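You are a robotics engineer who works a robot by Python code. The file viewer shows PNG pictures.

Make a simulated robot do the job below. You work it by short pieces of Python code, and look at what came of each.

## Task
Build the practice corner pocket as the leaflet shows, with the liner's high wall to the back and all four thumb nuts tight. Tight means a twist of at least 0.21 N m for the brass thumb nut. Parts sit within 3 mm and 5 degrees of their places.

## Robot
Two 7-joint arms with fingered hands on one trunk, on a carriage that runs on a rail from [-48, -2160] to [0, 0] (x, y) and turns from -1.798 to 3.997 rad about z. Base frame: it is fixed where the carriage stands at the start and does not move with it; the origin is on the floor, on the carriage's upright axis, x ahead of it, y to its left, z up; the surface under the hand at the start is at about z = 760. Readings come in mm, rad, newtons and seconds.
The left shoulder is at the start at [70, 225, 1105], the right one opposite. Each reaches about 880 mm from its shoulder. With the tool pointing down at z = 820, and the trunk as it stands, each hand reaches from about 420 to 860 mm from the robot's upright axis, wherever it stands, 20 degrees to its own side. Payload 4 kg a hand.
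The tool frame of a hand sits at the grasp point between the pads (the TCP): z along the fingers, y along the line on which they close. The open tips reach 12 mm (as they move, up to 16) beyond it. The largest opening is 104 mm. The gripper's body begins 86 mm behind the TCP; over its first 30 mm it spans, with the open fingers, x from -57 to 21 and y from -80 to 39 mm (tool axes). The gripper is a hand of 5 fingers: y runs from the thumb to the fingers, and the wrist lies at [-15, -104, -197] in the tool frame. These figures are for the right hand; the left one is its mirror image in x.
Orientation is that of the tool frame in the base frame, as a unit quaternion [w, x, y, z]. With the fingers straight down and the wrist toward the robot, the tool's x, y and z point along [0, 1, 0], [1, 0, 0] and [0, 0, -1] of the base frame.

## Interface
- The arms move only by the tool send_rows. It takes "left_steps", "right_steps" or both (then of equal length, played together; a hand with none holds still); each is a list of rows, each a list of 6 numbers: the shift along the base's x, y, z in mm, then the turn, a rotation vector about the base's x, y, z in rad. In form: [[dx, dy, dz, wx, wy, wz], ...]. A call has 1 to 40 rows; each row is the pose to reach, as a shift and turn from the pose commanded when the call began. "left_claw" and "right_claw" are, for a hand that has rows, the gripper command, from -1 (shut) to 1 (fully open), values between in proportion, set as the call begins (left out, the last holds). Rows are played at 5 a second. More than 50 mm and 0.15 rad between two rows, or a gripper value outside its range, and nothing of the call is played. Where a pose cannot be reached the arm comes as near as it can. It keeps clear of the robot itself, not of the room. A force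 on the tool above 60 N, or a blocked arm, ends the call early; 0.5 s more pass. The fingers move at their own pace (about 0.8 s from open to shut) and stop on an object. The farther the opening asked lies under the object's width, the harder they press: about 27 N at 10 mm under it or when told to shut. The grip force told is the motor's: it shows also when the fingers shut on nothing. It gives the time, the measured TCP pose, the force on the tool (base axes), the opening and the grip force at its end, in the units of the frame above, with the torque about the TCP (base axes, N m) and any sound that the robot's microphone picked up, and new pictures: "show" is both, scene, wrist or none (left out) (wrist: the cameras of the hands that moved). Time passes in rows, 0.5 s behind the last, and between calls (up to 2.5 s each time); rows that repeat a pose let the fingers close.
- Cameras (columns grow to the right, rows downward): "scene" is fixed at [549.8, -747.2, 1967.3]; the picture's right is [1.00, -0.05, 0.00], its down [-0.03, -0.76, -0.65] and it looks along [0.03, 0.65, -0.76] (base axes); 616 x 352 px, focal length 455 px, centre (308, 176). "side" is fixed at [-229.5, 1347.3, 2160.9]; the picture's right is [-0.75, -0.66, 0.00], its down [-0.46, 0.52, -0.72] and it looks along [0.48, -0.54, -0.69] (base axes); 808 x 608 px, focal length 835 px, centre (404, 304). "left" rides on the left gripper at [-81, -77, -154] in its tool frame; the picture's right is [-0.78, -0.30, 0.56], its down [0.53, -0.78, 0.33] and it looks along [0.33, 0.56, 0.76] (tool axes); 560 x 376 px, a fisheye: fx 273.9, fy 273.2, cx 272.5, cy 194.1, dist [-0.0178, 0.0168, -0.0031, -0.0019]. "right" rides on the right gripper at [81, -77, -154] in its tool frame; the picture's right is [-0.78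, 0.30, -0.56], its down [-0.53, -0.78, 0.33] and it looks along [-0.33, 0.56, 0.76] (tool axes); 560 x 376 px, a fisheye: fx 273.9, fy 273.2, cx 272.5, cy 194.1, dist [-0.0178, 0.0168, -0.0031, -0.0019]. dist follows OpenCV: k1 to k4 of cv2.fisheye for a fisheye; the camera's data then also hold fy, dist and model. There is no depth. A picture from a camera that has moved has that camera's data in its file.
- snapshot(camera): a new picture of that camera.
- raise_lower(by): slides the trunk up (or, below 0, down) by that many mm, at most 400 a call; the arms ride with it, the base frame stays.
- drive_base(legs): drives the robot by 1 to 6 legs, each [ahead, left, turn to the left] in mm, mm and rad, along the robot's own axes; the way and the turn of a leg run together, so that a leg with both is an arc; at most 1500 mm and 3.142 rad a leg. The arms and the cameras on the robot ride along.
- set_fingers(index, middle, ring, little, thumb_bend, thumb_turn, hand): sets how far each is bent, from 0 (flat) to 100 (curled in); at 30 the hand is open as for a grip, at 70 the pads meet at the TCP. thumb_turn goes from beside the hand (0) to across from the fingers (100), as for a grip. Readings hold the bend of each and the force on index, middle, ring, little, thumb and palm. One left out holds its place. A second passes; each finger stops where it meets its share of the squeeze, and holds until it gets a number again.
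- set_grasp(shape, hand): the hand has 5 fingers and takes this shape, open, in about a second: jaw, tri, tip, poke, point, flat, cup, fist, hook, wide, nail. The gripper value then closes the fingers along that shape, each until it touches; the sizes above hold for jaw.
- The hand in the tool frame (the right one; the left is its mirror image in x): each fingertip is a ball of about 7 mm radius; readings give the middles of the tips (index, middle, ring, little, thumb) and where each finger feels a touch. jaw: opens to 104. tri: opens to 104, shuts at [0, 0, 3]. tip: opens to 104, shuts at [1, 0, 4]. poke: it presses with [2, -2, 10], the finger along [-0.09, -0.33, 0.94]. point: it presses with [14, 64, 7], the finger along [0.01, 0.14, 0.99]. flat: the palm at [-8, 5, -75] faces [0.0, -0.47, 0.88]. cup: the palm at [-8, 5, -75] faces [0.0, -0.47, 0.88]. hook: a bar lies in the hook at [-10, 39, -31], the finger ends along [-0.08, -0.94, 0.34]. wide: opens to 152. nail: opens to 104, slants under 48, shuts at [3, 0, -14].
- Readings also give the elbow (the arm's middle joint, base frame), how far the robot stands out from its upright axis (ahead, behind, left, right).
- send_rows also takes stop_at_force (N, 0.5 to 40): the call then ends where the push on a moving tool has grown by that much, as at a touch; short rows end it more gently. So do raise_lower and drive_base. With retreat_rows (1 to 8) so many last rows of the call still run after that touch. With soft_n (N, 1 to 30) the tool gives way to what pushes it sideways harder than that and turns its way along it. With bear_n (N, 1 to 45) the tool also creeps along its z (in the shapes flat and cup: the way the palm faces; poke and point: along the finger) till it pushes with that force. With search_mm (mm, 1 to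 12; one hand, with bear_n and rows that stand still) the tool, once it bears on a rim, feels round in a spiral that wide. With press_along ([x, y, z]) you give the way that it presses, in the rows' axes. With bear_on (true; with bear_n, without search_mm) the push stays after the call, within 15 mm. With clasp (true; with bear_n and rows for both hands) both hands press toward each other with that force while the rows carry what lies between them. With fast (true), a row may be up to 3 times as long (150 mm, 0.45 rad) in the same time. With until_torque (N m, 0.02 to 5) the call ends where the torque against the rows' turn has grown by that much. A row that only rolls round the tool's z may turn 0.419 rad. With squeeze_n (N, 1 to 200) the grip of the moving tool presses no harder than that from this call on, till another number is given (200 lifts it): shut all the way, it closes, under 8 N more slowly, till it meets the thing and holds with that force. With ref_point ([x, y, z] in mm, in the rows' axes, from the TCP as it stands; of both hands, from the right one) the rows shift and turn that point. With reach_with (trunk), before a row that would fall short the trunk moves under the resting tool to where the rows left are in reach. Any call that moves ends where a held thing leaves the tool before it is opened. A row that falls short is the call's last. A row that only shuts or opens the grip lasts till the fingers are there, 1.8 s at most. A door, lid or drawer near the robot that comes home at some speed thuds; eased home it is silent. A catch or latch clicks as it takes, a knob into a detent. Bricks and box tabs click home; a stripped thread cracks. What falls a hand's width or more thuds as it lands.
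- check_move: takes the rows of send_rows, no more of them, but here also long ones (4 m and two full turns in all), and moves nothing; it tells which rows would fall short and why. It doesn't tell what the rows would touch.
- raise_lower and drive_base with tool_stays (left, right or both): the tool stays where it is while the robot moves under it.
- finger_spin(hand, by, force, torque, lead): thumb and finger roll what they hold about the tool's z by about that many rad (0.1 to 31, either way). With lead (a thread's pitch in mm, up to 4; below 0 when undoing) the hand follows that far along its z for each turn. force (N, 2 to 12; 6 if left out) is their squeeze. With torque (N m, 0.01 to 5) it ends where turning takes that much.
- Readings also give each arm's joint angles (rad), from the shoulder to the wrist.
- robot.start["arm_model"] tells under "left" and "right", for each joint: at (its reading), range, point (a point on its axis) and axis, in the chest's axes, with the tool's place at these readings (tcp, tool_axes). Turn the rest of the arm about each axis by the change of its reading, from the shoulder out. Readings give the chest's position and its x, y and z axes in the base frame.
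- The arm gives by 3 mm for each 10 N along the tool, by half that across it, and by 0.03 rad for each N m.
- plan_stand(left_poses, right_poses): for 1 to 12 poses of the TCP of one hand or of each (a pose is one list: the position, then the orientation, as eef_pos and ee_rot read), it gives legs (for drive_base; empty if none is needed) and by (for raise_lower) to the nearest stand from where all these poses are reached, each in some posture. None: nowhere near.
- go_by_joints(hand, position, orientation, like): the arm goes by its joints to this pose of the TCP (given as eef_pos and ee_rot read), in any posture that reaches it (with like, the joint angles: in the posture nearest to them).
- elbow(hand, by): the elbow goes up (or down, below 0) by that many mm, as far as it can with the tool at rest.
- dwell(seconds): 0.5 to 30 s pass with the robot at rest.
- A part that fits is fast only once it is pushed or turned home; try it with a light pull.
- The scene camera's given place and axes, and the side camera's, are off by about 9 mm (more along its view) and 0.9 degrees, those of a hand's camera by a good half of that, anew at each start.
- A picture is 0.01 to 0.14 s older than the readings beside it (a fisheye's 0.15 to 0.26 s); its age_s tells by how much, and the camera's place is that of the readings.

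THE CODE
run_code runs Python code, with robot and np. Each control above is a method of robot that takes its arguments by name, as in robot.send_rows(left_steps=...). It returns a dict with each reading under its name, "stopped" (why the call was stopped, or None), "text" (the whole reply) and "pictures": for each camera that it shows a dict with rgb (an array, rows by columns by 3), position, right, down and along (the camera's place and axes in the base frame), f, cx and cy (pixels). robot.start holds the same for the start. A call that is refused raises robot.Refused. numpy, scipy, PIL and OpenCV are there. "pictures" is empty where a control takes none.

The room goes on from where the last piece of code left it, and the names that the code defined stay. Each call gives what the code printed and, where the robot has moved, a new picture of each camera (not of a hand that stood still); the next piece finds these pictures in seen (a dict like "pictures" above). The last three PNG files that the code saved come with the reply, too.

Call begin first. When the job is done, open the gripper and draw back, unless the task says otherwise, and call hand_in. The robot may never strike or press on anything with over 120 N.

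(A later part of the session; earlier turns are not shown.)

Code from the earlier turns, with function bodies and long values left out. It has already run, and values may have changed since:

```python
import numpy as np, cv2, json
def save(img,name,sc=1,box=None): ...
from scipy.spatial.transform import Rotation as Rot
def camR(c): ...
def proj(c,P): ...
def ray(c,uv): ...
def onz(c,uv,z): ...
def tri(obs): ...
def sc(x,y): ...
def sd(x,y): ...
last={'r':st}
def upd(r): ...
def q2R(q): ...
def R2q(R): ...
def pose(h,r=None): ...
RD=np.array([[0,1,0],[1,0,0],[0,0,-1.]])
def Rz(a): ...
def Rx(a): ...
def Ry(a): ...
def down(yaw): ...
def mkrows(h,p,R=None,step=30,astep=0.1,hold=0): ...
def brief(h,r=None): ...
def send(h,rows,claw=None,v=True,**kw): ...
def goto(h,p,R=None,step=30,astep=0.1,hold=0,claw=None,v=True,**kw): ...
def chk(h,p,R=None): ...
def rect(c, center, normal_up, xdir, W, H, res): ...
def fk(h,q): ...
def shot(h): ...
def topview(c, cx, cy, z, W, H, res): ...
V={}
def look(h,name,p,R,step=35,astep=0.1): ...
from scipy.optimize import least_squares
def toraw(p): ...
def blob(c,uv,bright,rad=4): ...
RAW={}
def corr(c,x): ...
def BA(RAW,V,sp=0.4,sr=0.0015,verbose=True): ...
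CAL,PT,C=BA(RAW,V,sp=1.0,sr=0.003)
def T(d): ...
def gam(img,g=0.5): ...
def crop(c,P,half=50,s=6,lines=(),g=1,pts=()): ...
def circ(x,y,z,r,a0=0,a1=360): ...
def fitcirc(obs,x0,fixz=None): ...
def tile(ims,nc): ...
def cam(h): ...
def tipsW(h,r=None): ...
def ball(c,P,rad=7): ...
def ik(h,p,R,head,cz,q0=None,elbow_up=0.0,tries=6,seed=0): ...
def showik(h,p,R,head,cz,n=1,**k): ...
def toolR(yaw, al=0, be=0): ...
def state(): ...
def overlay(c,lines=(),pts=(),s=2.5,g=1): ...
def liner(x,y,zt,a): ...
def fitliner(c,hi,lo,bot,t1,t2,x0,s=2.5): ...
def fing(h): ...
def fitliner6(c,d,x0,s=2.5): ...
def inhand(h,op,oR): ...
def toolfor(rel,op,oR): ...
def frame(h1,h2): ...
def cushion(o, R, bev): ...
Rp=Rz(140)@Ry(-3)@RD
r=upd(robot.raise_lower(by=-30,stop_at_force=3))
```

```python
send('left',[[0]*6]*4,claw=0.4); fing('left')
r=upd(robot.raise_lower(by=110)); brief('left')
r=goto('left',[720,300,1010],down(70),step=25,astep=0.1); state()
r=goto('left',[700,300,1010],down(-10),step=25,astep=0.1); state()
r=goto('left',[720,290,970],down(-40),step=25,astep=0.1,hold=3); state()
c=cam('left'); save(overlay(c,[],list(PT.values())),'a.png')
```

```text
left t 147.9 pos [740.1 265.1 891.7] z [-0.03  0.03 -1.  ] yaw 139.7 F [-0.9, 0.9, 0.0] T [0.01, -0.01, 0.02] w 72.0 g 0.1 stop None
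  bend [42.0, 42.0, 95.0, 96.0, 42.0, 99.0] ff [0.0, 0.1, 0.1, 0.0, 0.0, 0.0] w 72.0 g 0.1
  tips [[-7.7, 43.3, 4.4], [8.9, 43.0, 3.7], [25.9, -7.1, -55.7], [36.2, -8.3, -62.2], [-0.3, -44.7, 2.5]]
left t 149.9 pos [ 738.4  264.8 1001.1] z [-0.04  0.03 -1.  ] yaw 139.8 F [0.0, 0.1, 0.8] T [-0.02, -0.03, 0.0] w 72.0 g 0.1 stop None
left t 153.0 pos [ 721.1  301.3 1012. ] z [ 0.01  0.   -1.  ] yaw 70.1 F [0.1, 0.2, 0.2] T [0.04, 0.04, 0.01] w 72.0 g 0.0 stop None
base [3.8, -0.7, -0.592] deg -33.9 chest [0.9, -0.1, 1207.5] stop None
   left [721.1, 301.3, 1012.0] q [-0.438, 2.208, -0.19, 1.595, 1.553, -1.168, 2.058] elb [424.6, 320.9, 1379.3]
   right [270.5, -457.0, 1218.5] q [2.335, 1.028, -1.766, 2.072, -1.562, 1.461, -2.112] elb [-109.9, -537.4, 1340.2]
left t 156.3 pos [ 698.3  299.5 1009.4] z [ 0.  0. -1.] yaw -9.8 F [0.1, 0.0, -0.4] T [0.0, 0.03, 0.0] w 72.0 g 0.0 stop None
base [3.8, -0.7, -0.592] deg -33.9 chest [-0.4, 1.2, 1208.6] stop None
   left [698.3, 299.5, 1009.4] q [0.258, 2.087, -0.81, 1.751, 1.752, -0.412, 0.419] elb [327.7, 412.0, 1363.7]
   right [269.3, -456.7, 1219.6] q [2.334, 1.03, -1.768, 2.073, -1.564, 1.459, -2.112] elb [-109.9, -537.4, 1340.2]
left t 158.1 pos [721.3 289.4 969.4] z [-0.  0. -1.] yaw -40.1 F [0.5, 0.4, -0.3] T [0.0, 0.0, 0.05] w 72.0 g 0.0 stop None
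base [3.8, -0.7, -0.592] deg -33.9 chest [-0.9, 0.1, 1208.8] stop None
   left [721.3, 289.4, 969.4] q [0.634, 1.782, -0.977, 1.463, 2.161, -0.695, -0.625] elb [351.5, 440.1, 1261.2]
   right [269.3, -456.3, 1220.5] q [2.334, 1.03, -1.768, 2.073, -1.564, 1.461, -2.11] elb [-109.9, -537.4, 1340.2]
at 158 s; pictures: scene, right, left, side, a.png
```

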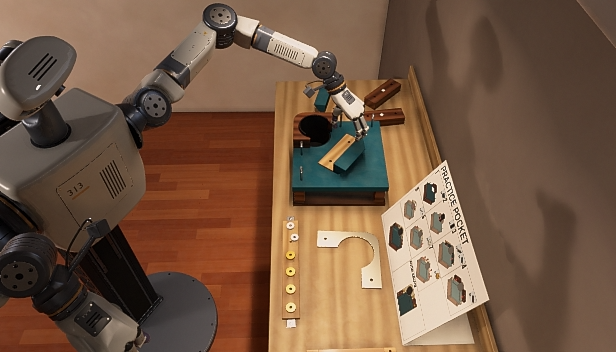

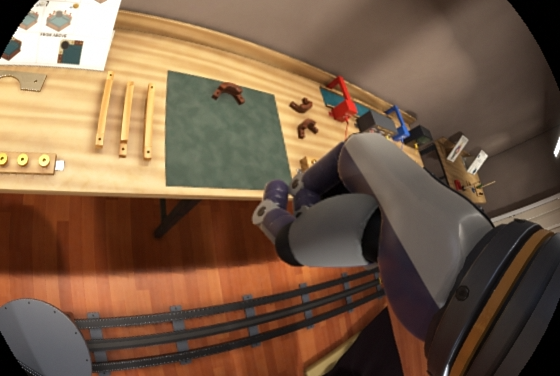

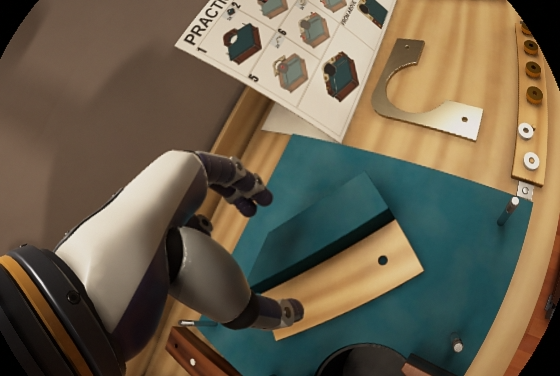

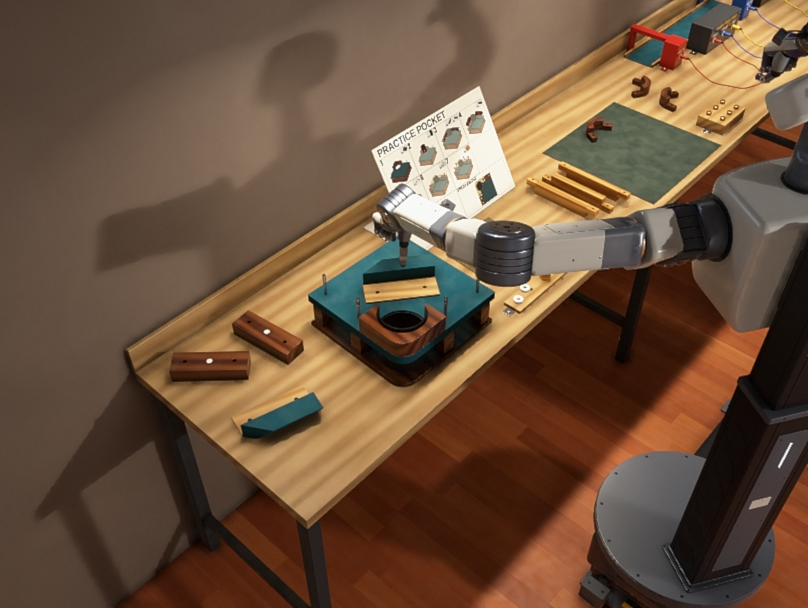

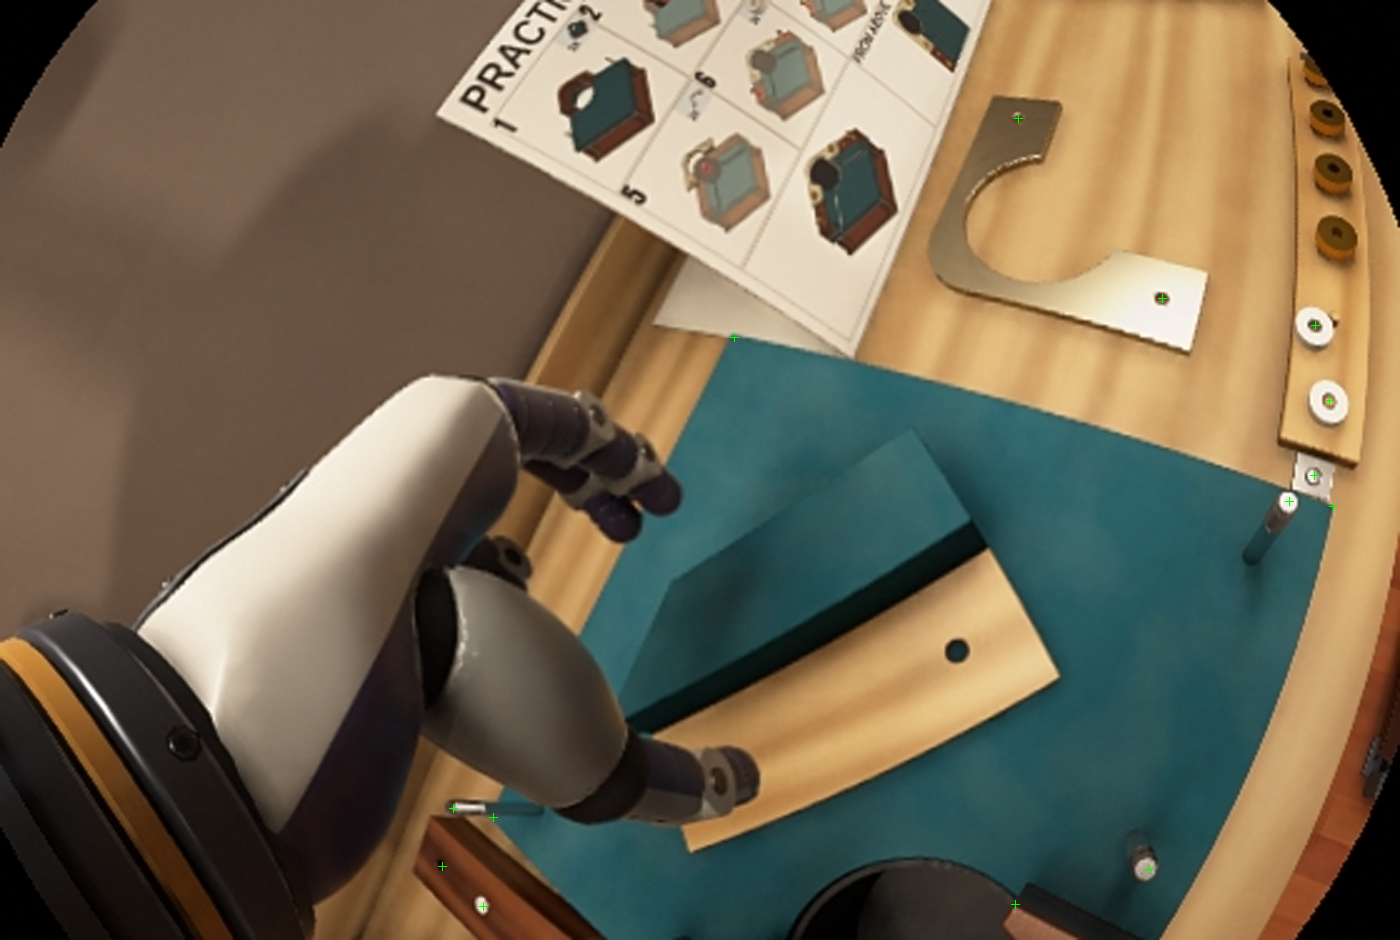

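```python
V['l8']=shot('left')
look('left','l9',[640,300,985],down(-3))
look('left','l10',[730,400,990],down(50))
save(V['l9'],'a.png',2.5); save(V['l10'],'b.png',2.5)
```

```text
left t 160.0 pos [639.3 300.6 985. ] z [ 0. -0. -1.] yaw -3.2 F [-0.7, 0.4, 0.4] T [-0.02, -0.03, 0.01] w 72.0 g 0.0 stop None
left t 162.2 pos [700.4 366.1 987.3] z [-0.   -0.01 -1.  ] yaw 31.4 F [1.0, -0.2, 1.2] T [0.0, -0.01, 0.01] w 72.0 g 0.0 stop None
   >> left hand out of reach, approached as far as the arm can: row 7 (row 7: joint 2, 5 at its end (1 is at the shoulder); short by 5.0 mm and 0.052 rad)
at 163 s; pictures: scene, left, side, a.png, b.png
```

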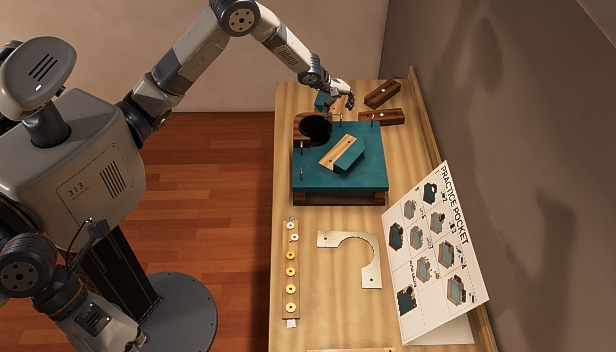

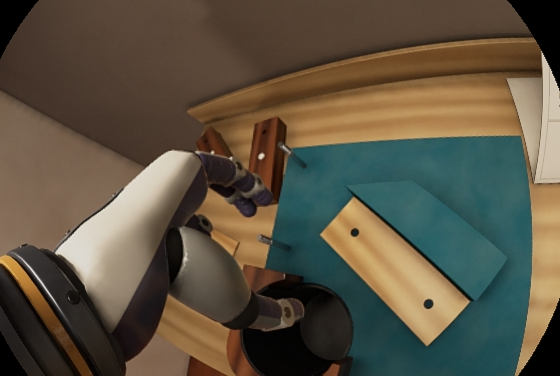

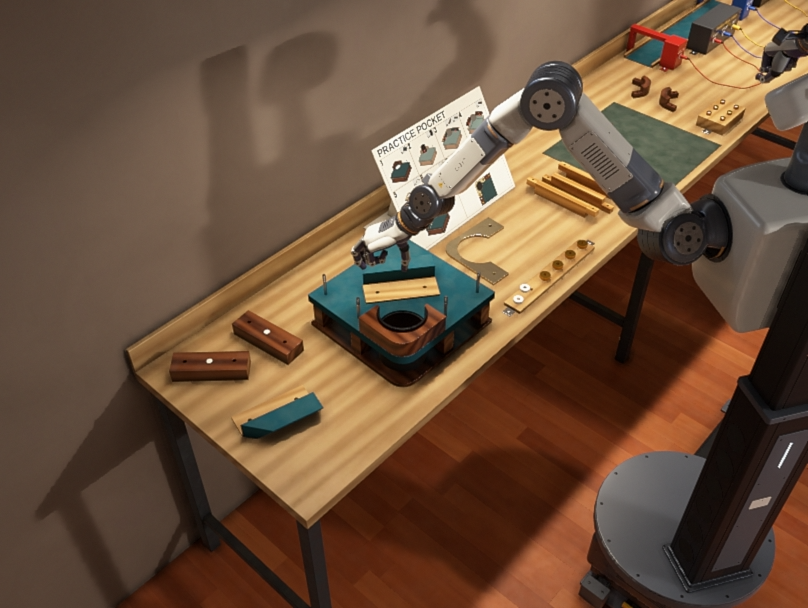

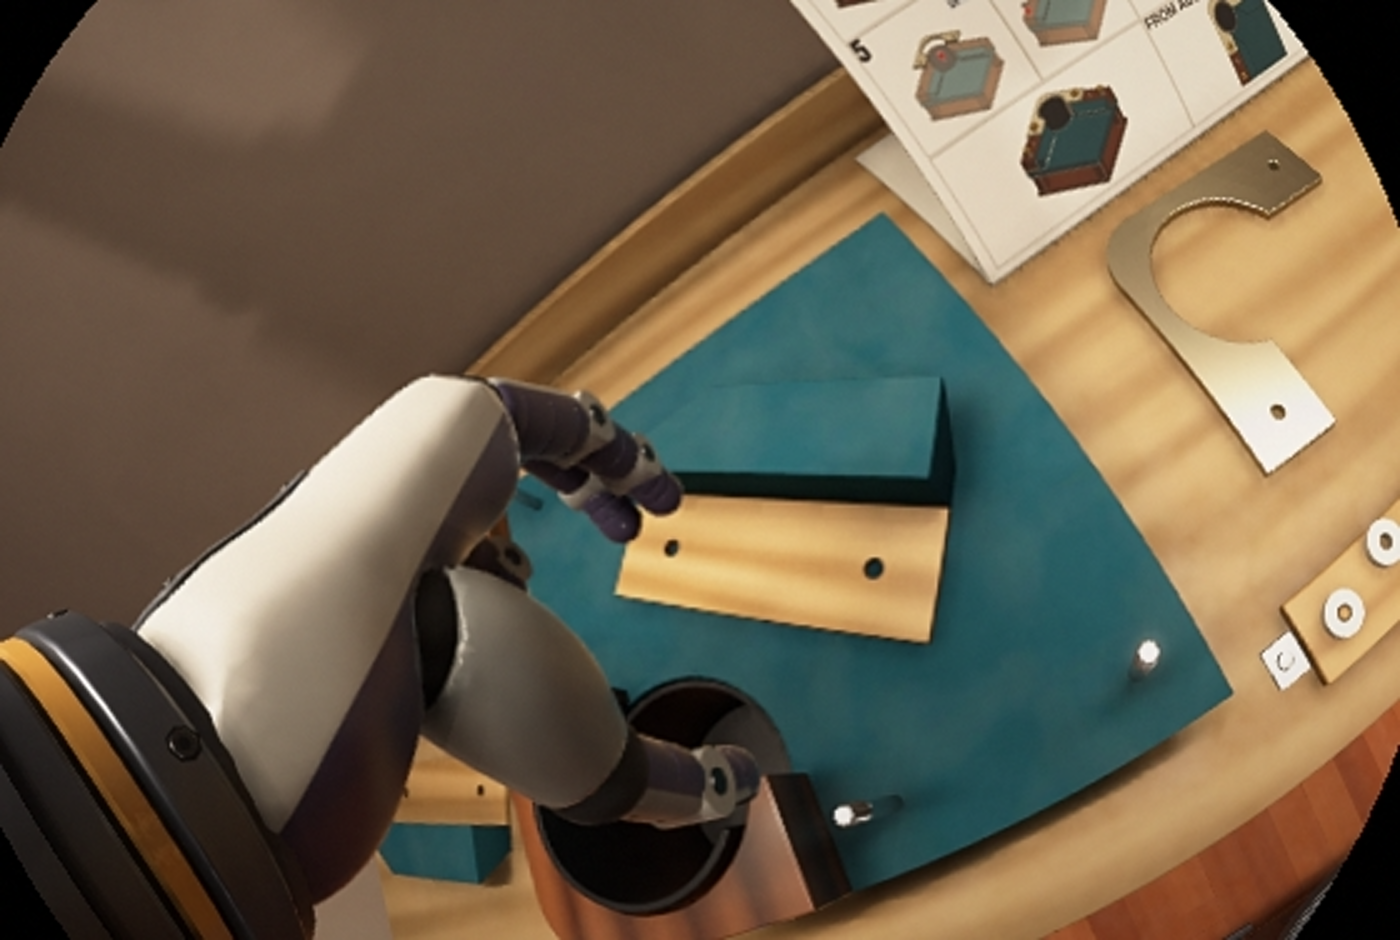

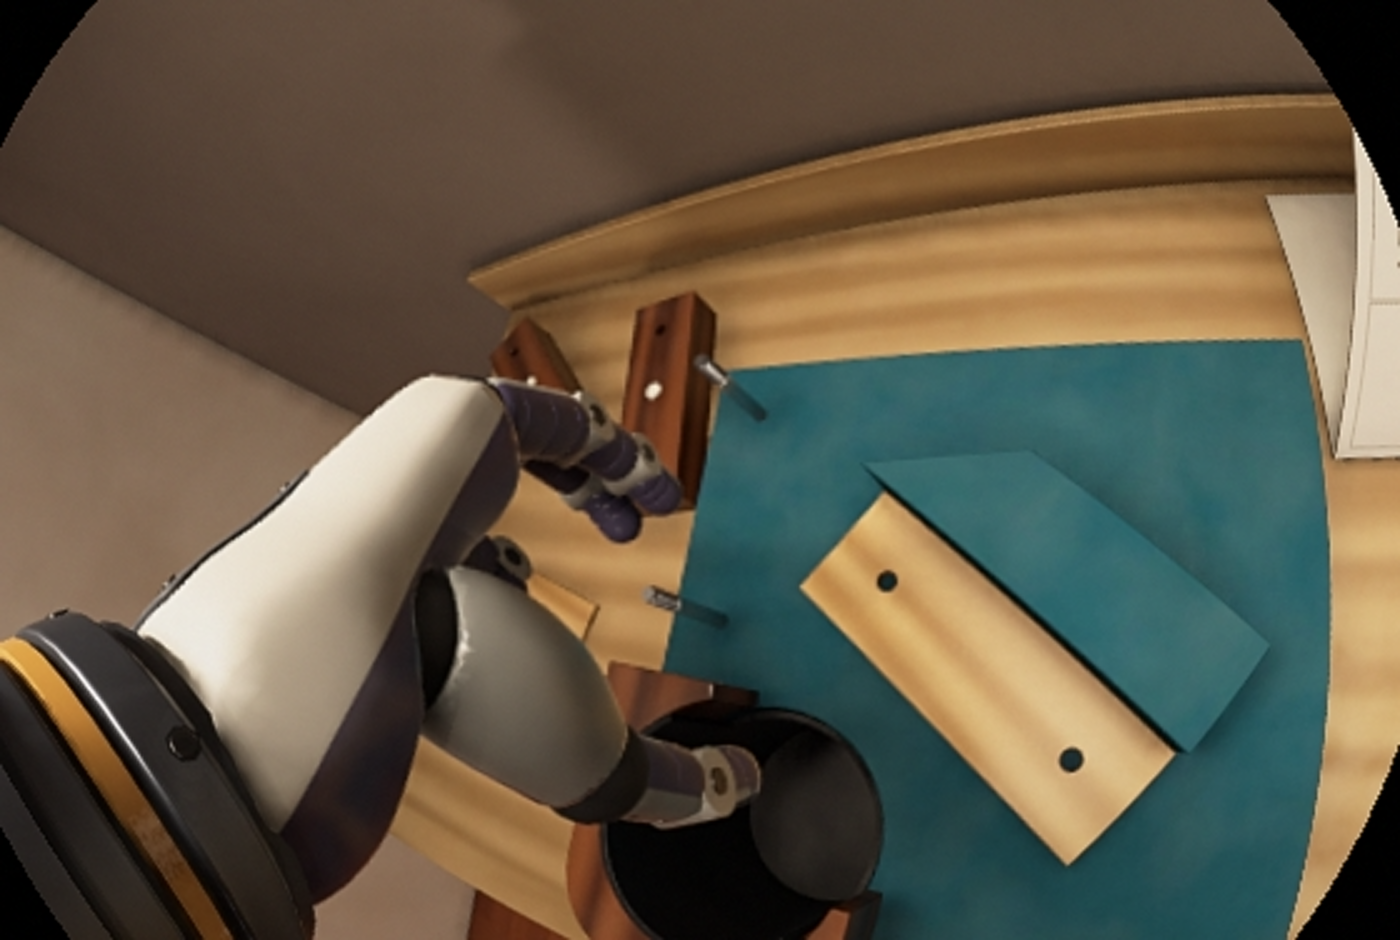

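```python
def addobs(k,o,sig=0.6):
    RAW.setdefault(k,{})
    for n,p in o.items():
        uv=toraw(p); s=sig; uv2=uv
        if n[:3]=='dot': uv2=blob(V[k],uv,True,5); s=0.25
        elif n[:2] in('r1','r2','c1','c2','kh'): uv2=blob(V[k],uv,False,6 if n[0]=='k' else 4); s=0.35
        elif n[0]=='b': s=1.2
        if np.linalg.norm(uv2-uv)>1: uv2=uv
        RAW[k][n]=(uv2,s)
addobs('l8',dict(kh1=(957,650),ks1=(1060,678),ks2=(689,853),kn1=(913,428),kn2=(673,580),kb1=(973,521),sD=(1288,501),sC=(1144,868),deckMM=(1333,508),deckPM=(732,336),w1=(1328,402),w2=(1314,327),screw=(1313,476),ph1=(1162,298),ph2=(1017,116),dot1=(482,905),sA=(453,807)))
addobs('l9',dict(kh1=(873,567),kh2=(672,547),ks1=(930,643),ks2=(614,595),kn1=(941,376),kb1=(927,477),sD=(1149,653),sC=(844,816),deckMM=(1233,692),deckPM=(883,212),w1=(1344,612),screw=(1286,660),ph1=(1278,411),ph2=(1274,164),c2h2=(480,790)))
addobs('l10',dict(kh1=(1071,759),kh2=(887,581),ks1=(1069,866),ks2=(799,587),kn1=(1269,645),kn2=(1031,450),kb1=(1188,753),kb2=(863,463),dot1=(654,390),r1hf=(660,328),r2hf=(514,352),sA=(703,361),sB=(652,595),deckPP=(720,370),deckPM=(1303,339),bBo=(610,662)))
CAL,PT,C=BA(RAW,V,sp=0.8,sr=0.003)
ok,Rk=frame(PT['kh1'],PT['kh2']); print(ok,np.degrees(np.arctan2(Rk[1,0],Rk[0,0])),np.linalg.norm(PT['kh1']-PT['kh2']))
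for n in ['ks1','ks2','kn1','kn2','kb1']: print(n,Rk.T@(PT[n]-ok))
goto('left',[680,340,1060],down(0),step=30); state()
r=upd(robot.drive_base(legs=[[0,0,float(np.radians(24))]],tool_stays='left')); state()
```

```text
rms 0.4440921076127053
L [ 1.96 -2.96 -1.72] [-0.4   0.14  0.62] sd [2.15 1.57 3.02] [0.17 0.16 0.18]
R [-0.  0.  0.] [-0.  0.  0.] sd [4. 4. 4.] [0.46 0.46 0.46]
l1 [0.44 0.23 0.92] [ 0.07 -0.18 -0.06]
l2 [ 0.   -0.08 -0.18] [-0.17  0.02  0.12]
l3 [ 0.65  0.03 -0.15] [-0.01 -0.03 -0.01]
l4 [-0.09  0.39 -1.13] [ 0.06 -0.01  0.07]
l5 [-0.01 -0.77  0.69] [-0.04  0.02 -0.05]
l6 [-0.68 -0.2   0.33] [-0.1   0.04 -0.04]
l7 [-0.2  -0.1   0.06] [-0.08  0.08 -0.07]
l8 [-0.27 -0.13 -0.09] [ 0.07 -0.03  0.08]
l9 [0.27 0.32 0.04] [0.13 0.06 0.08]
l10 [-0.    0.05 -0.72] [-0.    0.01 -0.04]
bBi [688.3  402.98 900.7 ] [1.31 1.23 4.59]
bBo [691.01 458.26 902.79] [1.24 1.44 4.36]
bCi [608.72 329.61 900.26] [1.27 1.15 4.62]
bCo [551.62 332.87 901.9 ] [1.18 1.14 4.55]
c1h1 [582.09 764.11 766.57] [1.74 2.64 4.92]
c1h2 [581.75 653.44 767.93] [1.45 1.75 4.6 ]
c2h1 [752.49 739.71 768.63] [2.04 2.69 4.95]
c2h2 [720.16 634.98 767.84] [1.56 1.79 4.49]
deckMM [542.98 163.06 861.87] [1.27 1.36 4.42]
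deckPM [846.28 147.35 860.45] [2.58 1.88 4.86]
deckPP [861.63 450.64 861.21] [1.94 1.56 4.43]
dot1 [896.47 556.33 796.95] [1.83 1.83 4.29]
dot2 [925.41 701.2  797.14] [2.36 2.45 4.49]
kb1 [675.1  219.94 902.79] [1.2  1.12 4.37]
kh1 [671.36 261.14 868.38] [1.09 1.01 4.3 ]
kh2 [741.11 345.31 868.58] [1.32 1.25 4.45]
kn1 [710.14 191.2  899.28] [1.36 1.29 4.4 ]
kn2 [783.54 279.65 900.62] [2.14 1.2  5.02]
ks1 [630.04 256.31 865.12] [1.08 1.05 4.61]
ks2 [737.86 387.23 867.68] [1.59 1.7  4.82]
ph1 [638.72  28.97 774.02] [1.87 3.06 5.85]
ph2 [ 762.67 -121.6   770.45] [4.03 7.04 7.93]
r1hf [951.24 561.57 796.42] [2.21 2.06 4.43]
r1hn [841.27 551.12 796.86] [1.76 1.71 4.4 ]
r2hf [965.61 738.52 796.7 ] [2.77 2.91 4.67]
r2hn [883.68 663.68 797.3 ] [2.22 2.25 4.56]
sA [831.41 423.34 919.5 ] [1.38 1.36 4.04]
sB [721.25 428.92 919.2 ] [1.06 1.13 4.04]
sC [578.32 300.16 922.65] [0.94 0.9  4.02]
sD [572.8  190.67 922.16] [1.1  1.13 4.17]
screw [533.33 109.86 766.31] [1.54 1.95 5.21]
w1 [532.61  73.35 780.95] [1.61 2.25 5.23]
w2 [543.99  29.58 781.29] [1.77 3.22 5.76]
[706.23 303.22 868.48] 50.34971426414631 109.32074307582451
ks1 [-84.74  28.73  -3.36]
ks2 [84.86 29.26 -0.8 ]
kn1 [-83.76 -74.49  30.8 ]
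kn2 [ 31.18 -74.57  32.14]
kb1 [-83.99 -29.17  34.31]
left t 164.4 pos [ 679.5  340.4 1059.1] z [-0.  0. -1.] yaw 0.1 F [0.7, 0.3, -0.2] T [-0.03, -0.01, 0.0] w 72.0 g 0.1 stop None
base [3.8, -0.7, -0.592] deg -33.9 chest [-0.4, -0.9, 1205.5] stop None
   left [679.5, 340.4, 1059.1] q [0.124, 2.361, -0.887, 1.782, 2.211, -0.286, 0.25] elb [311.5, 362.4, 1440.3]
   right [270.6, -457.4, 1219.5] q [2.334, 1.028, -1.766, 2.072, -1.562, 1.461, -2.112] elb [-105.3, -536.6, 1336.4]
base [0.8, -1.0, -0.181] deg -10.4 chest [0.3, -0.6, 1206.9] stop None
   left [682.5, 334.9, 1059.8] q [-0.569, 2.498, -0.042, 1.583, 2.255, -0.337, 0.36] elb [307.7, 381.7, 1425.2]
   right [430.6, -311.6, 1219.1] q [2.334, 1.028, -1.766, 2.073, -1.562, 1.461, -2.112] elb [117.8, -535.0, 1339.1]
at 168 s; pictures: scene, right, left, side
```

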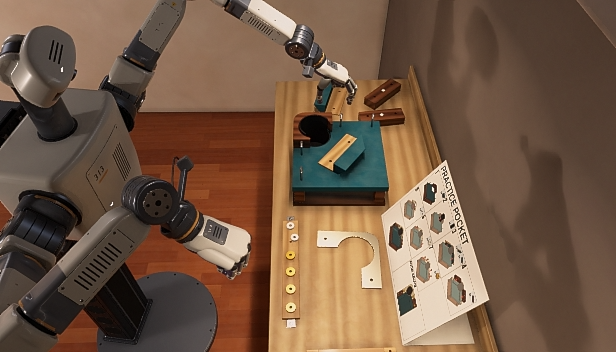

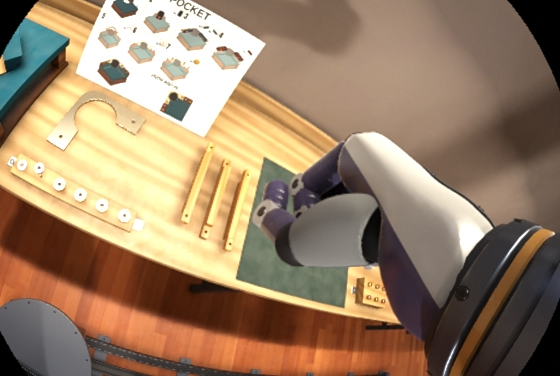

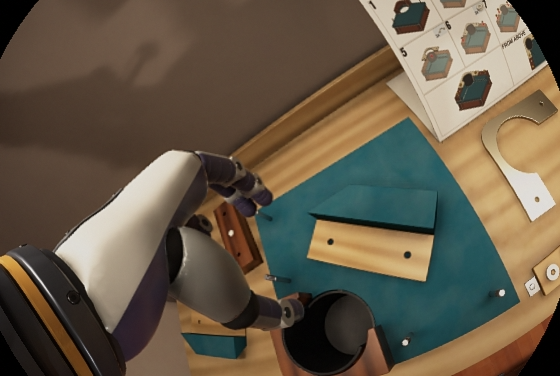

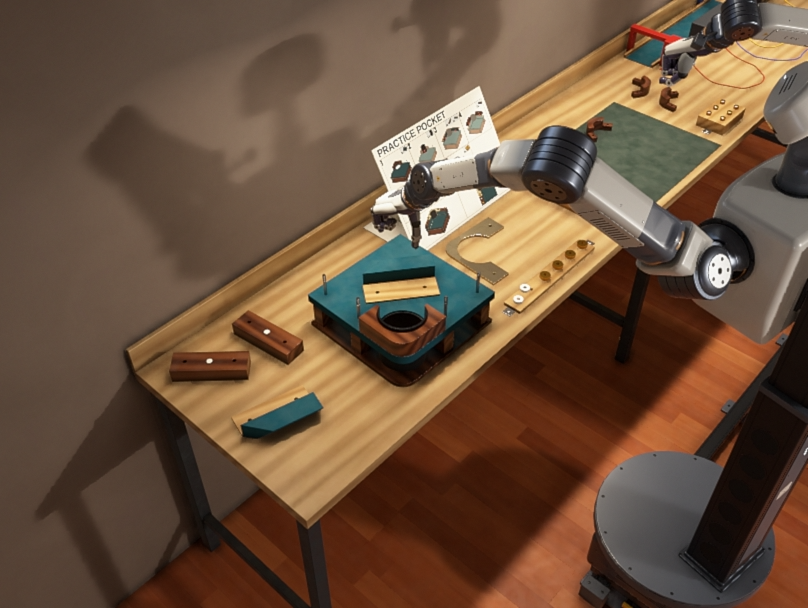

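```python
def head(): return np.degrees(last['r']['robot x, y, heading'][2])
def chestz(): return last['r']['chest position'][2]
def joints(h,p,R,q0=None,tries=5,pick=0):
    s=ik(h,p,R,head(),chestz(),q0=q0,tries=tries)[pick]; print('ik',s[0],s[1],s[2],np.round(s[3][3]))
    assert s[0]<1
    r=upd(robot.go_by_joints(hand=h,position=[float(x) for x in p],orientation=[float(x) for x in R2q(R)],like=[float(x) for x in s[2]])); brief(h); state()
joints('left',[680,330,1080],down(-10),q0=[1.3,1.0,-1.0,1.4,1.3,-1.3,0.3],tries=1)
r=upd(robot.raise_lower(by=-80,tool_stays='left')); state()
```

```text
ik 0.0014562938500391081 0.7480304507092801 [ 1.33  1.2  -1.04  1.55  1.27 -1.26  0.32] [ 301.  490. 1183.]
left t 172.6 pos [ 679.8  329.4 1079.2] z [-0.  0. -1.] yaw -10.0 F [-0.7, 0.1, 0.7] T [0.0, 0.02, 0.02] w 72.0 g 0.1 stop None
base [0.8, -1.0, -0.181] deg -10.4 chest [-0.2, 0.3, 1211.9] stop None
   left [679.8, 329.4, 1079.2] q [1.265, 1.189, -0.963, 1.55, 1.25, -1.276, 0.311] elb [304.7, 487.5, 1179.8]
   right [430.3, -311.2, 1219.0] q [2.328, 1.033, -1.77, 2.08, -1.571, 1.457, -2.107] elb [116.8, -534.4, 1338.7]
base [0.8, -1.0, -0.181] deg -10.4 chest [-0.3, -0.2, 1128.2] stop None
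   left [679.4, 329.8, 1080.2] q [1.463, 1.124, -0.951, 1.466, 1.276, -1.466, 0.265] elb [326.3, 472.4, 1123.3]
   right [430.2, -312.7, 1139.4] q [2.332, 1.03, -1.765, 2.073, -1.562, 1.463, -2.112] elb [118.3, -534.8, 1255.9]
at 175 s; pictures: scene, right, left, side
```

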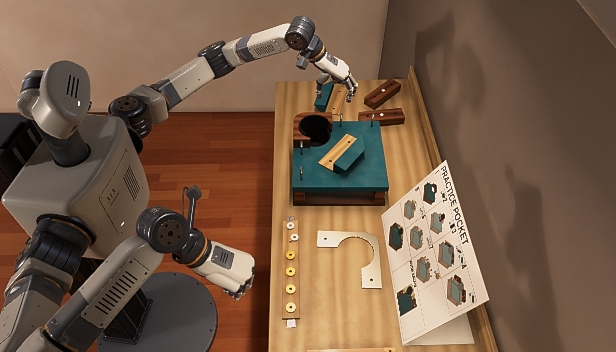

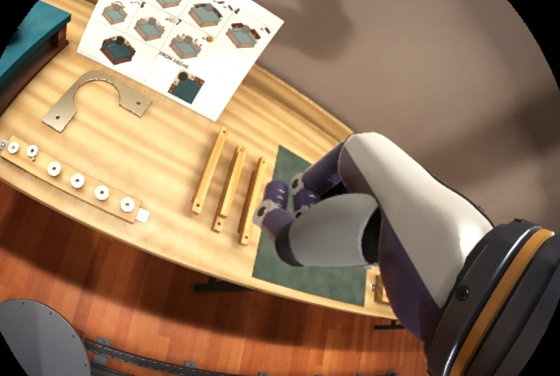

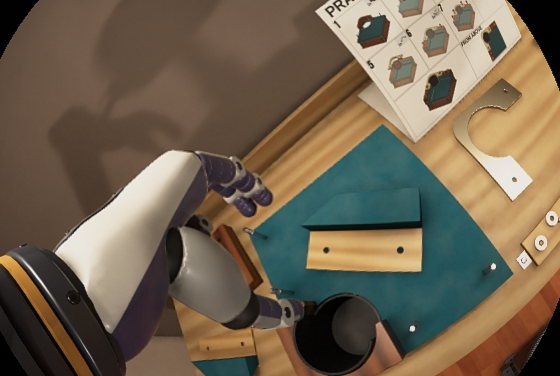

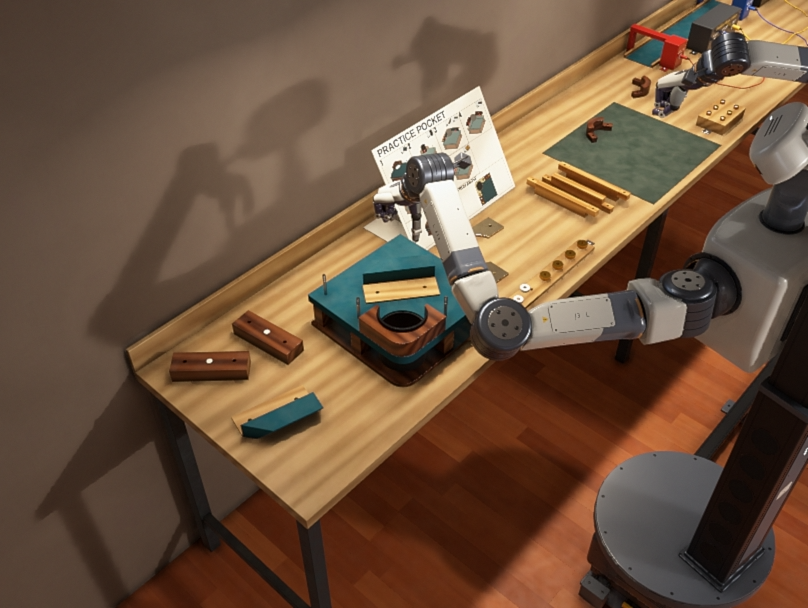

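```python
ok[2]=866
pg=ok+Rk@[-7,-52,0]; pg[2]=892; Rg=down(-39.65)
goto('left',pg+[0,0,55],Rg,step=25,claw=0.45,hold=2)
c=cam('left'); hb=blob(c,proj(c,ok+Rk@[-55,0,0])[0],False,7); e=onz(c,hb,867)-(ok+Rk@[-55,0,0]); print('hole err',e); assert np.linalg.norm(e[:2])<3
r=goto('left',pg,Rg,step=7,stop_at_force=4)
assert r['stopped'] is None and np.linalg.norm(pose('left')[0]-pg)<3
send('left',[[0]*6]*6,claw=-1,squeeze_n=20); fing('left')
V['g0']=cam('left')
send('left',[[0,0,z,0,0,0] for z in (3,6,10,15,20,30,40,50,60,70,80,80,80,80)]); fing('left'); print(last['r'].get('left_mean force'))
V['g1']=cam('left')
save(overlay(V['g0'],cushion(ok,Rk,1)),'a.png'); save(overlay(V['g1'],cushion(ok+[0,0,80],Rk,1)),'b.png')
```

```text
left t 176.6 pos [742.3 265.9 946.8] z [ 0. -0. -1.] yaw -39.3 F [-0.8, 0.1, 0.0] T [0.02, -0.01, -0.03] w 74.0 g 0.1 stop None
hole err [0.9  0.44 1.  ]
left t 179.2 pos [742.9 263.  891.8] z [ 0. -0. -1.] yaw -39.9 F [-1.0, 0.3, 0.0] T [0.01, 0.0, 0.02] w 74.0 g 0.1 stop None
left t 181.8 pos [742.8 263.  891.5] z [-0.  0. -1.] yaw -39.8 F [0.3, 0.3, 0.2] T [0.06, 0.11, -0.02] w 34.6 g 19.9 stop None
  bend [57.0, 58.0, 100.0, 100.0, 55.0, 100.0] ff [8.4, 8.9, 0.1, 0.0, 20.0, 0.1] w 34.6 g 19.9
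  tips [[-7.8, 22.5, 4.2], [9.4, 23.4, 4.4], [25.2, -6.6, -63.1], [35.7, -6.9, -68.3], [-0.1, -28.5, 2.1]]
   left_touch [[-9.0, 20.9, -1.9], [8.8, 19.3, 0.7], None, None, [0.5, -24.1, 3.1]]
left t 184.8 pos [741.6 263.9 971. ] z [-0. -0. -1.] yaw -39.8 F [-0.2, -0.3, -2.2] T [-0.05, -0.03, -0.01] w 33.6 g 20.5 stop None
  bend [58.0, 58.0, 100.0, 100.0, 55.0, 100.0] ff [7.2, 7.8, 0.0, 0.0, 19.0, 0.1] w 33.6 g 20.5
  tips [[-7.8, 22.5, 4.2], [8.0, 23.3, 3.9], [24.8, -4.4, -66.5], [36.6, -5.2, -69.4], [1.1, -28.8, 2.3]]
   left_touch [[-9.4, 20.9, -2.0], [8.8, 19.6, 1.3], None, None, [0.4, -24.5, 2.8]]
[0.02, -0.24, -2.02]
at 185 s; pictures: scene, left, side, a.png, b.png
```

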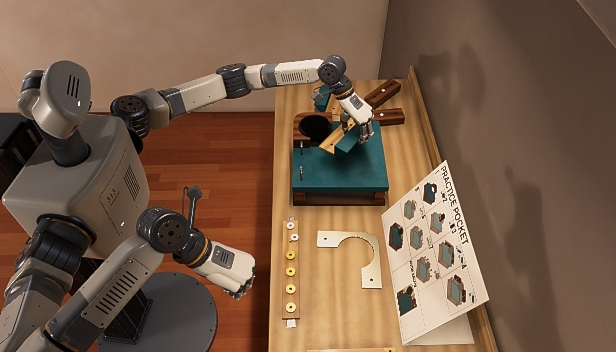

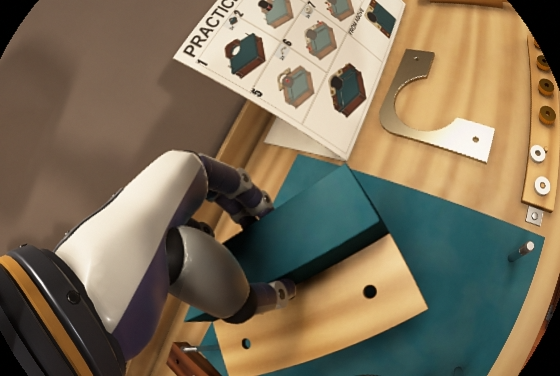

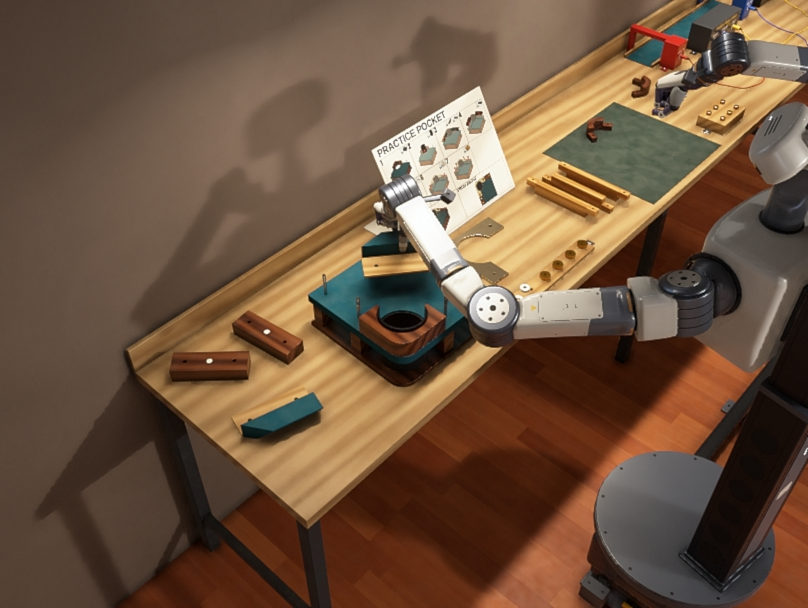

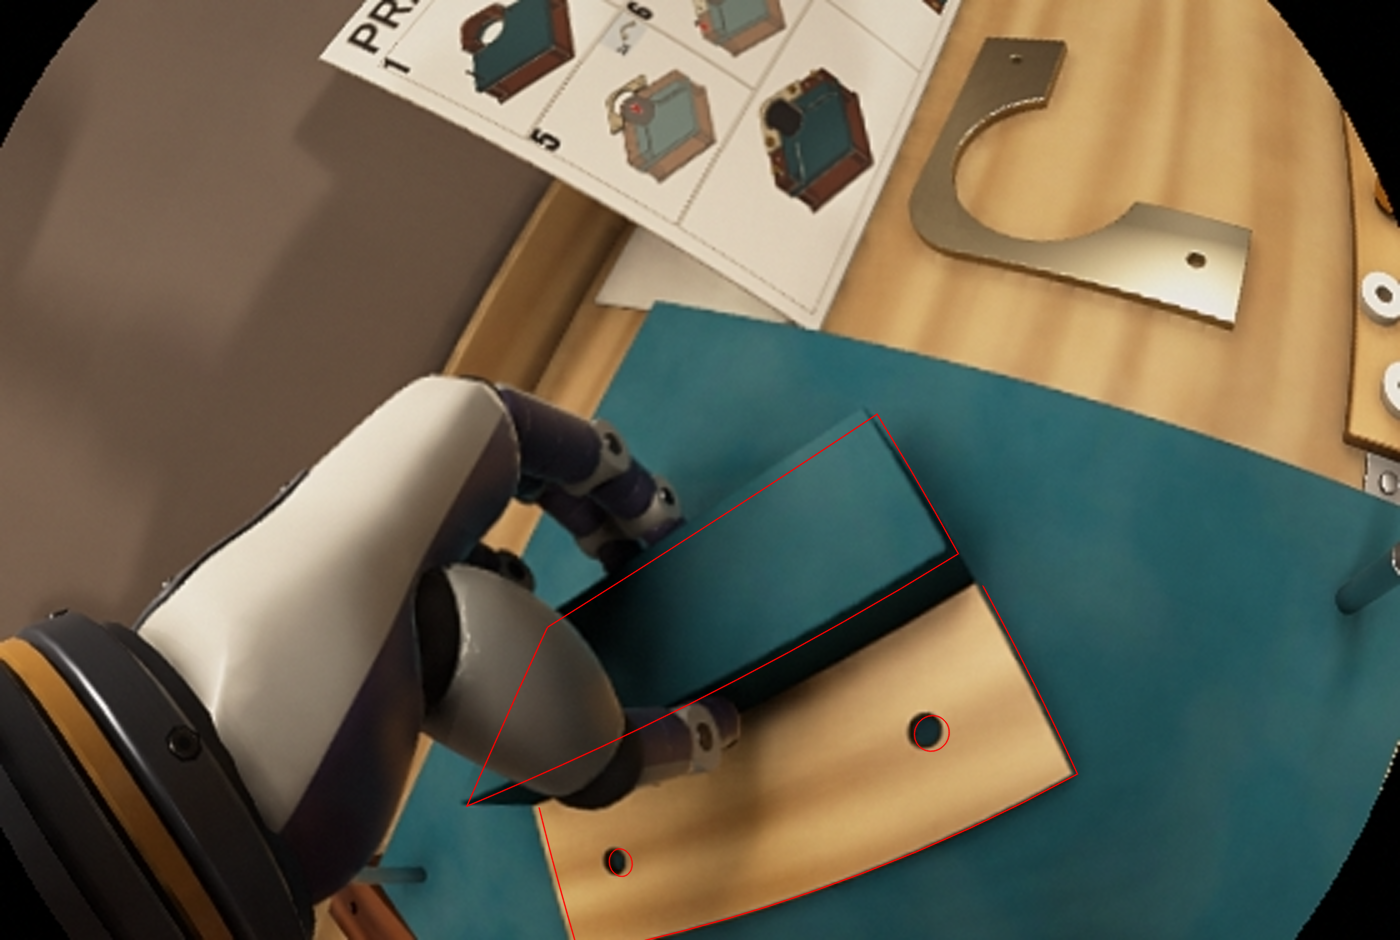

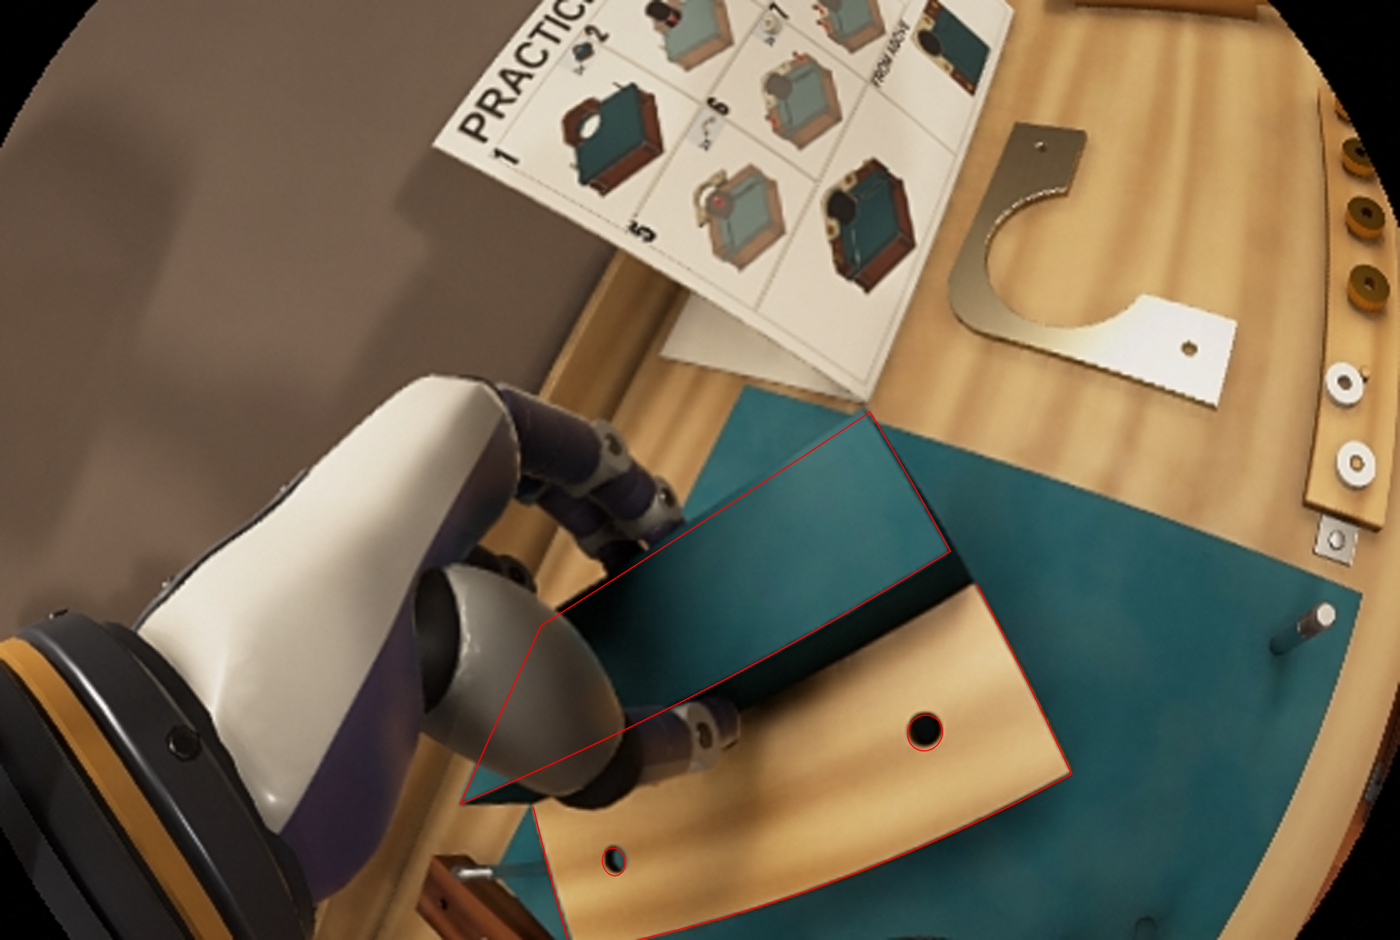

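```python
def pnp(c,pairs,o0,R0,rs=None):
    M=np.array([m for m,u,s in pairs],float); U=np.array([u for m,u,s in pairs],float); Sg=np.array([s for m,u,s in pairs])[:,None]
    def res(x):
        R=Rot.from_rotvec(x[3:]).as_matrix()@R0
        return np.r_[((proj(c,M@R.T+o0+x[:3])-U)/Sg).ravel(),x[:3]/10,x[3:]/(rs or 0.05)]
    s=least_squares(res,np.zeros(6)); x=s.x; R=Rot.from_rotvec(x[3:]).as_matrix()@R0
    print('pnp d',x[:3],np.degrees(x[3:]),'res',np.round(s.fun[:-6],1)); return o0+x[:3],R
def incam(c,o,R): return camR(c)@(o-c['position']),camR(c)@R
def fromcam(c,rel): return c['position']+camR(c).T@rel[0],camR(c).T@rel[1]
c=V['g1']
pairs=[((-55,0,0),blob(c,toraw((925,731)),False,9),0.4),((55,0,0),blob(c,toraw((614,860)),False,7),0.4),((-85,28.5,0),toraw((1071,773)),0.7),((-85,-29,0),toraw((976,584)),0.7),((85,-29,0),toraw((534,806)),1),((-84.5,-29,34),toraw((946,550)),1),((85,-29,34),toraw((462,803)),1),((-84.5,-74.5,31),toraw((866,408)),1)]
print([p[1]*2.5+0.75 for p in pairs[:2]])
o,R=pnp(c,pairs,ok+[0,0,80],Rk)
KC=incam(c,o,R)
def moveobj(h,c,rel,ot,Rt,step=15,astep=0.06,hold=2,**kw):
    o,R=fromcam(c,rel); tp,tR=pose(h)
    dR=Rt@R.T; return goto(h,ot+dR@(tp-o),dR@tR,step=step,astep=astep,hold=hold,**kw)
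oCD,RCD=frame(PT['sD'],PT['sC']); ZS=920.5
moveobj('left',c,KC,np.r_[oCD[:2]+RCD[:2,:2]@[0,-45],950],RCD)
c=cam('left')
moveobj('left',c,KC,np.r_[oCD[:2]+RCD[:2,:2]@[0,-45],ZS+11],RCD,step=8)
c=cam('left'); o,R=fromcam(c,KC); state()
save(overlay(c,cushion(o,R,1),[PT[n] for n in PT if n[0] in 'sdbwp']),'a.png')
```

```text
[array([924.63, 729.02]), array([612.54, 859.31])]
pnp d [ 0.45 -0.51 -0.33] [0.23 0.13 0.06] res [-0.5  0.9  0.8  0.3  0.1 -0.3 -0.2 -1.1 -0.4 -0.6  0.5 -0.4 -0.7 -0.6  0.2  0.7]
left t 187.5 pos [672.1 232.2 976.3] z [ 0.01 -0.   -1.  ] yaw -3.4 F [0.4, -0.2, -2.7] T [-0.02, -0.05, 0.0] w 33.7 g 19.5 stop None
left t 188.6 pos [673.7 232.6 956.3] z [ 0.   -0.01 -1.  ] yaw -2.9 F [0.0, 0.0, -2.8] T [-0.02, -0.06, 0.03] w 33.7 g 20.1 stop None
base [0.8, -1.0, -0.181] deg -10.4 chest [0.6, -0.7, 1126.7] stop None
   left [673.7, 232.6, 956.3] q [1.232, 1.052, -1.038, 1.716, 1.011, -1.328, 0.731] elb [336.5, 461.1, 1074.8]
   right [431.3, -311.7, 1139.6] q [2.334, 1.028, -1.763, 2.07, -1.56, 1.464, -2.114] elb [114.2, -535.2, 1254.7]
at 189 s; pictures: scene, left, side, a.png
```

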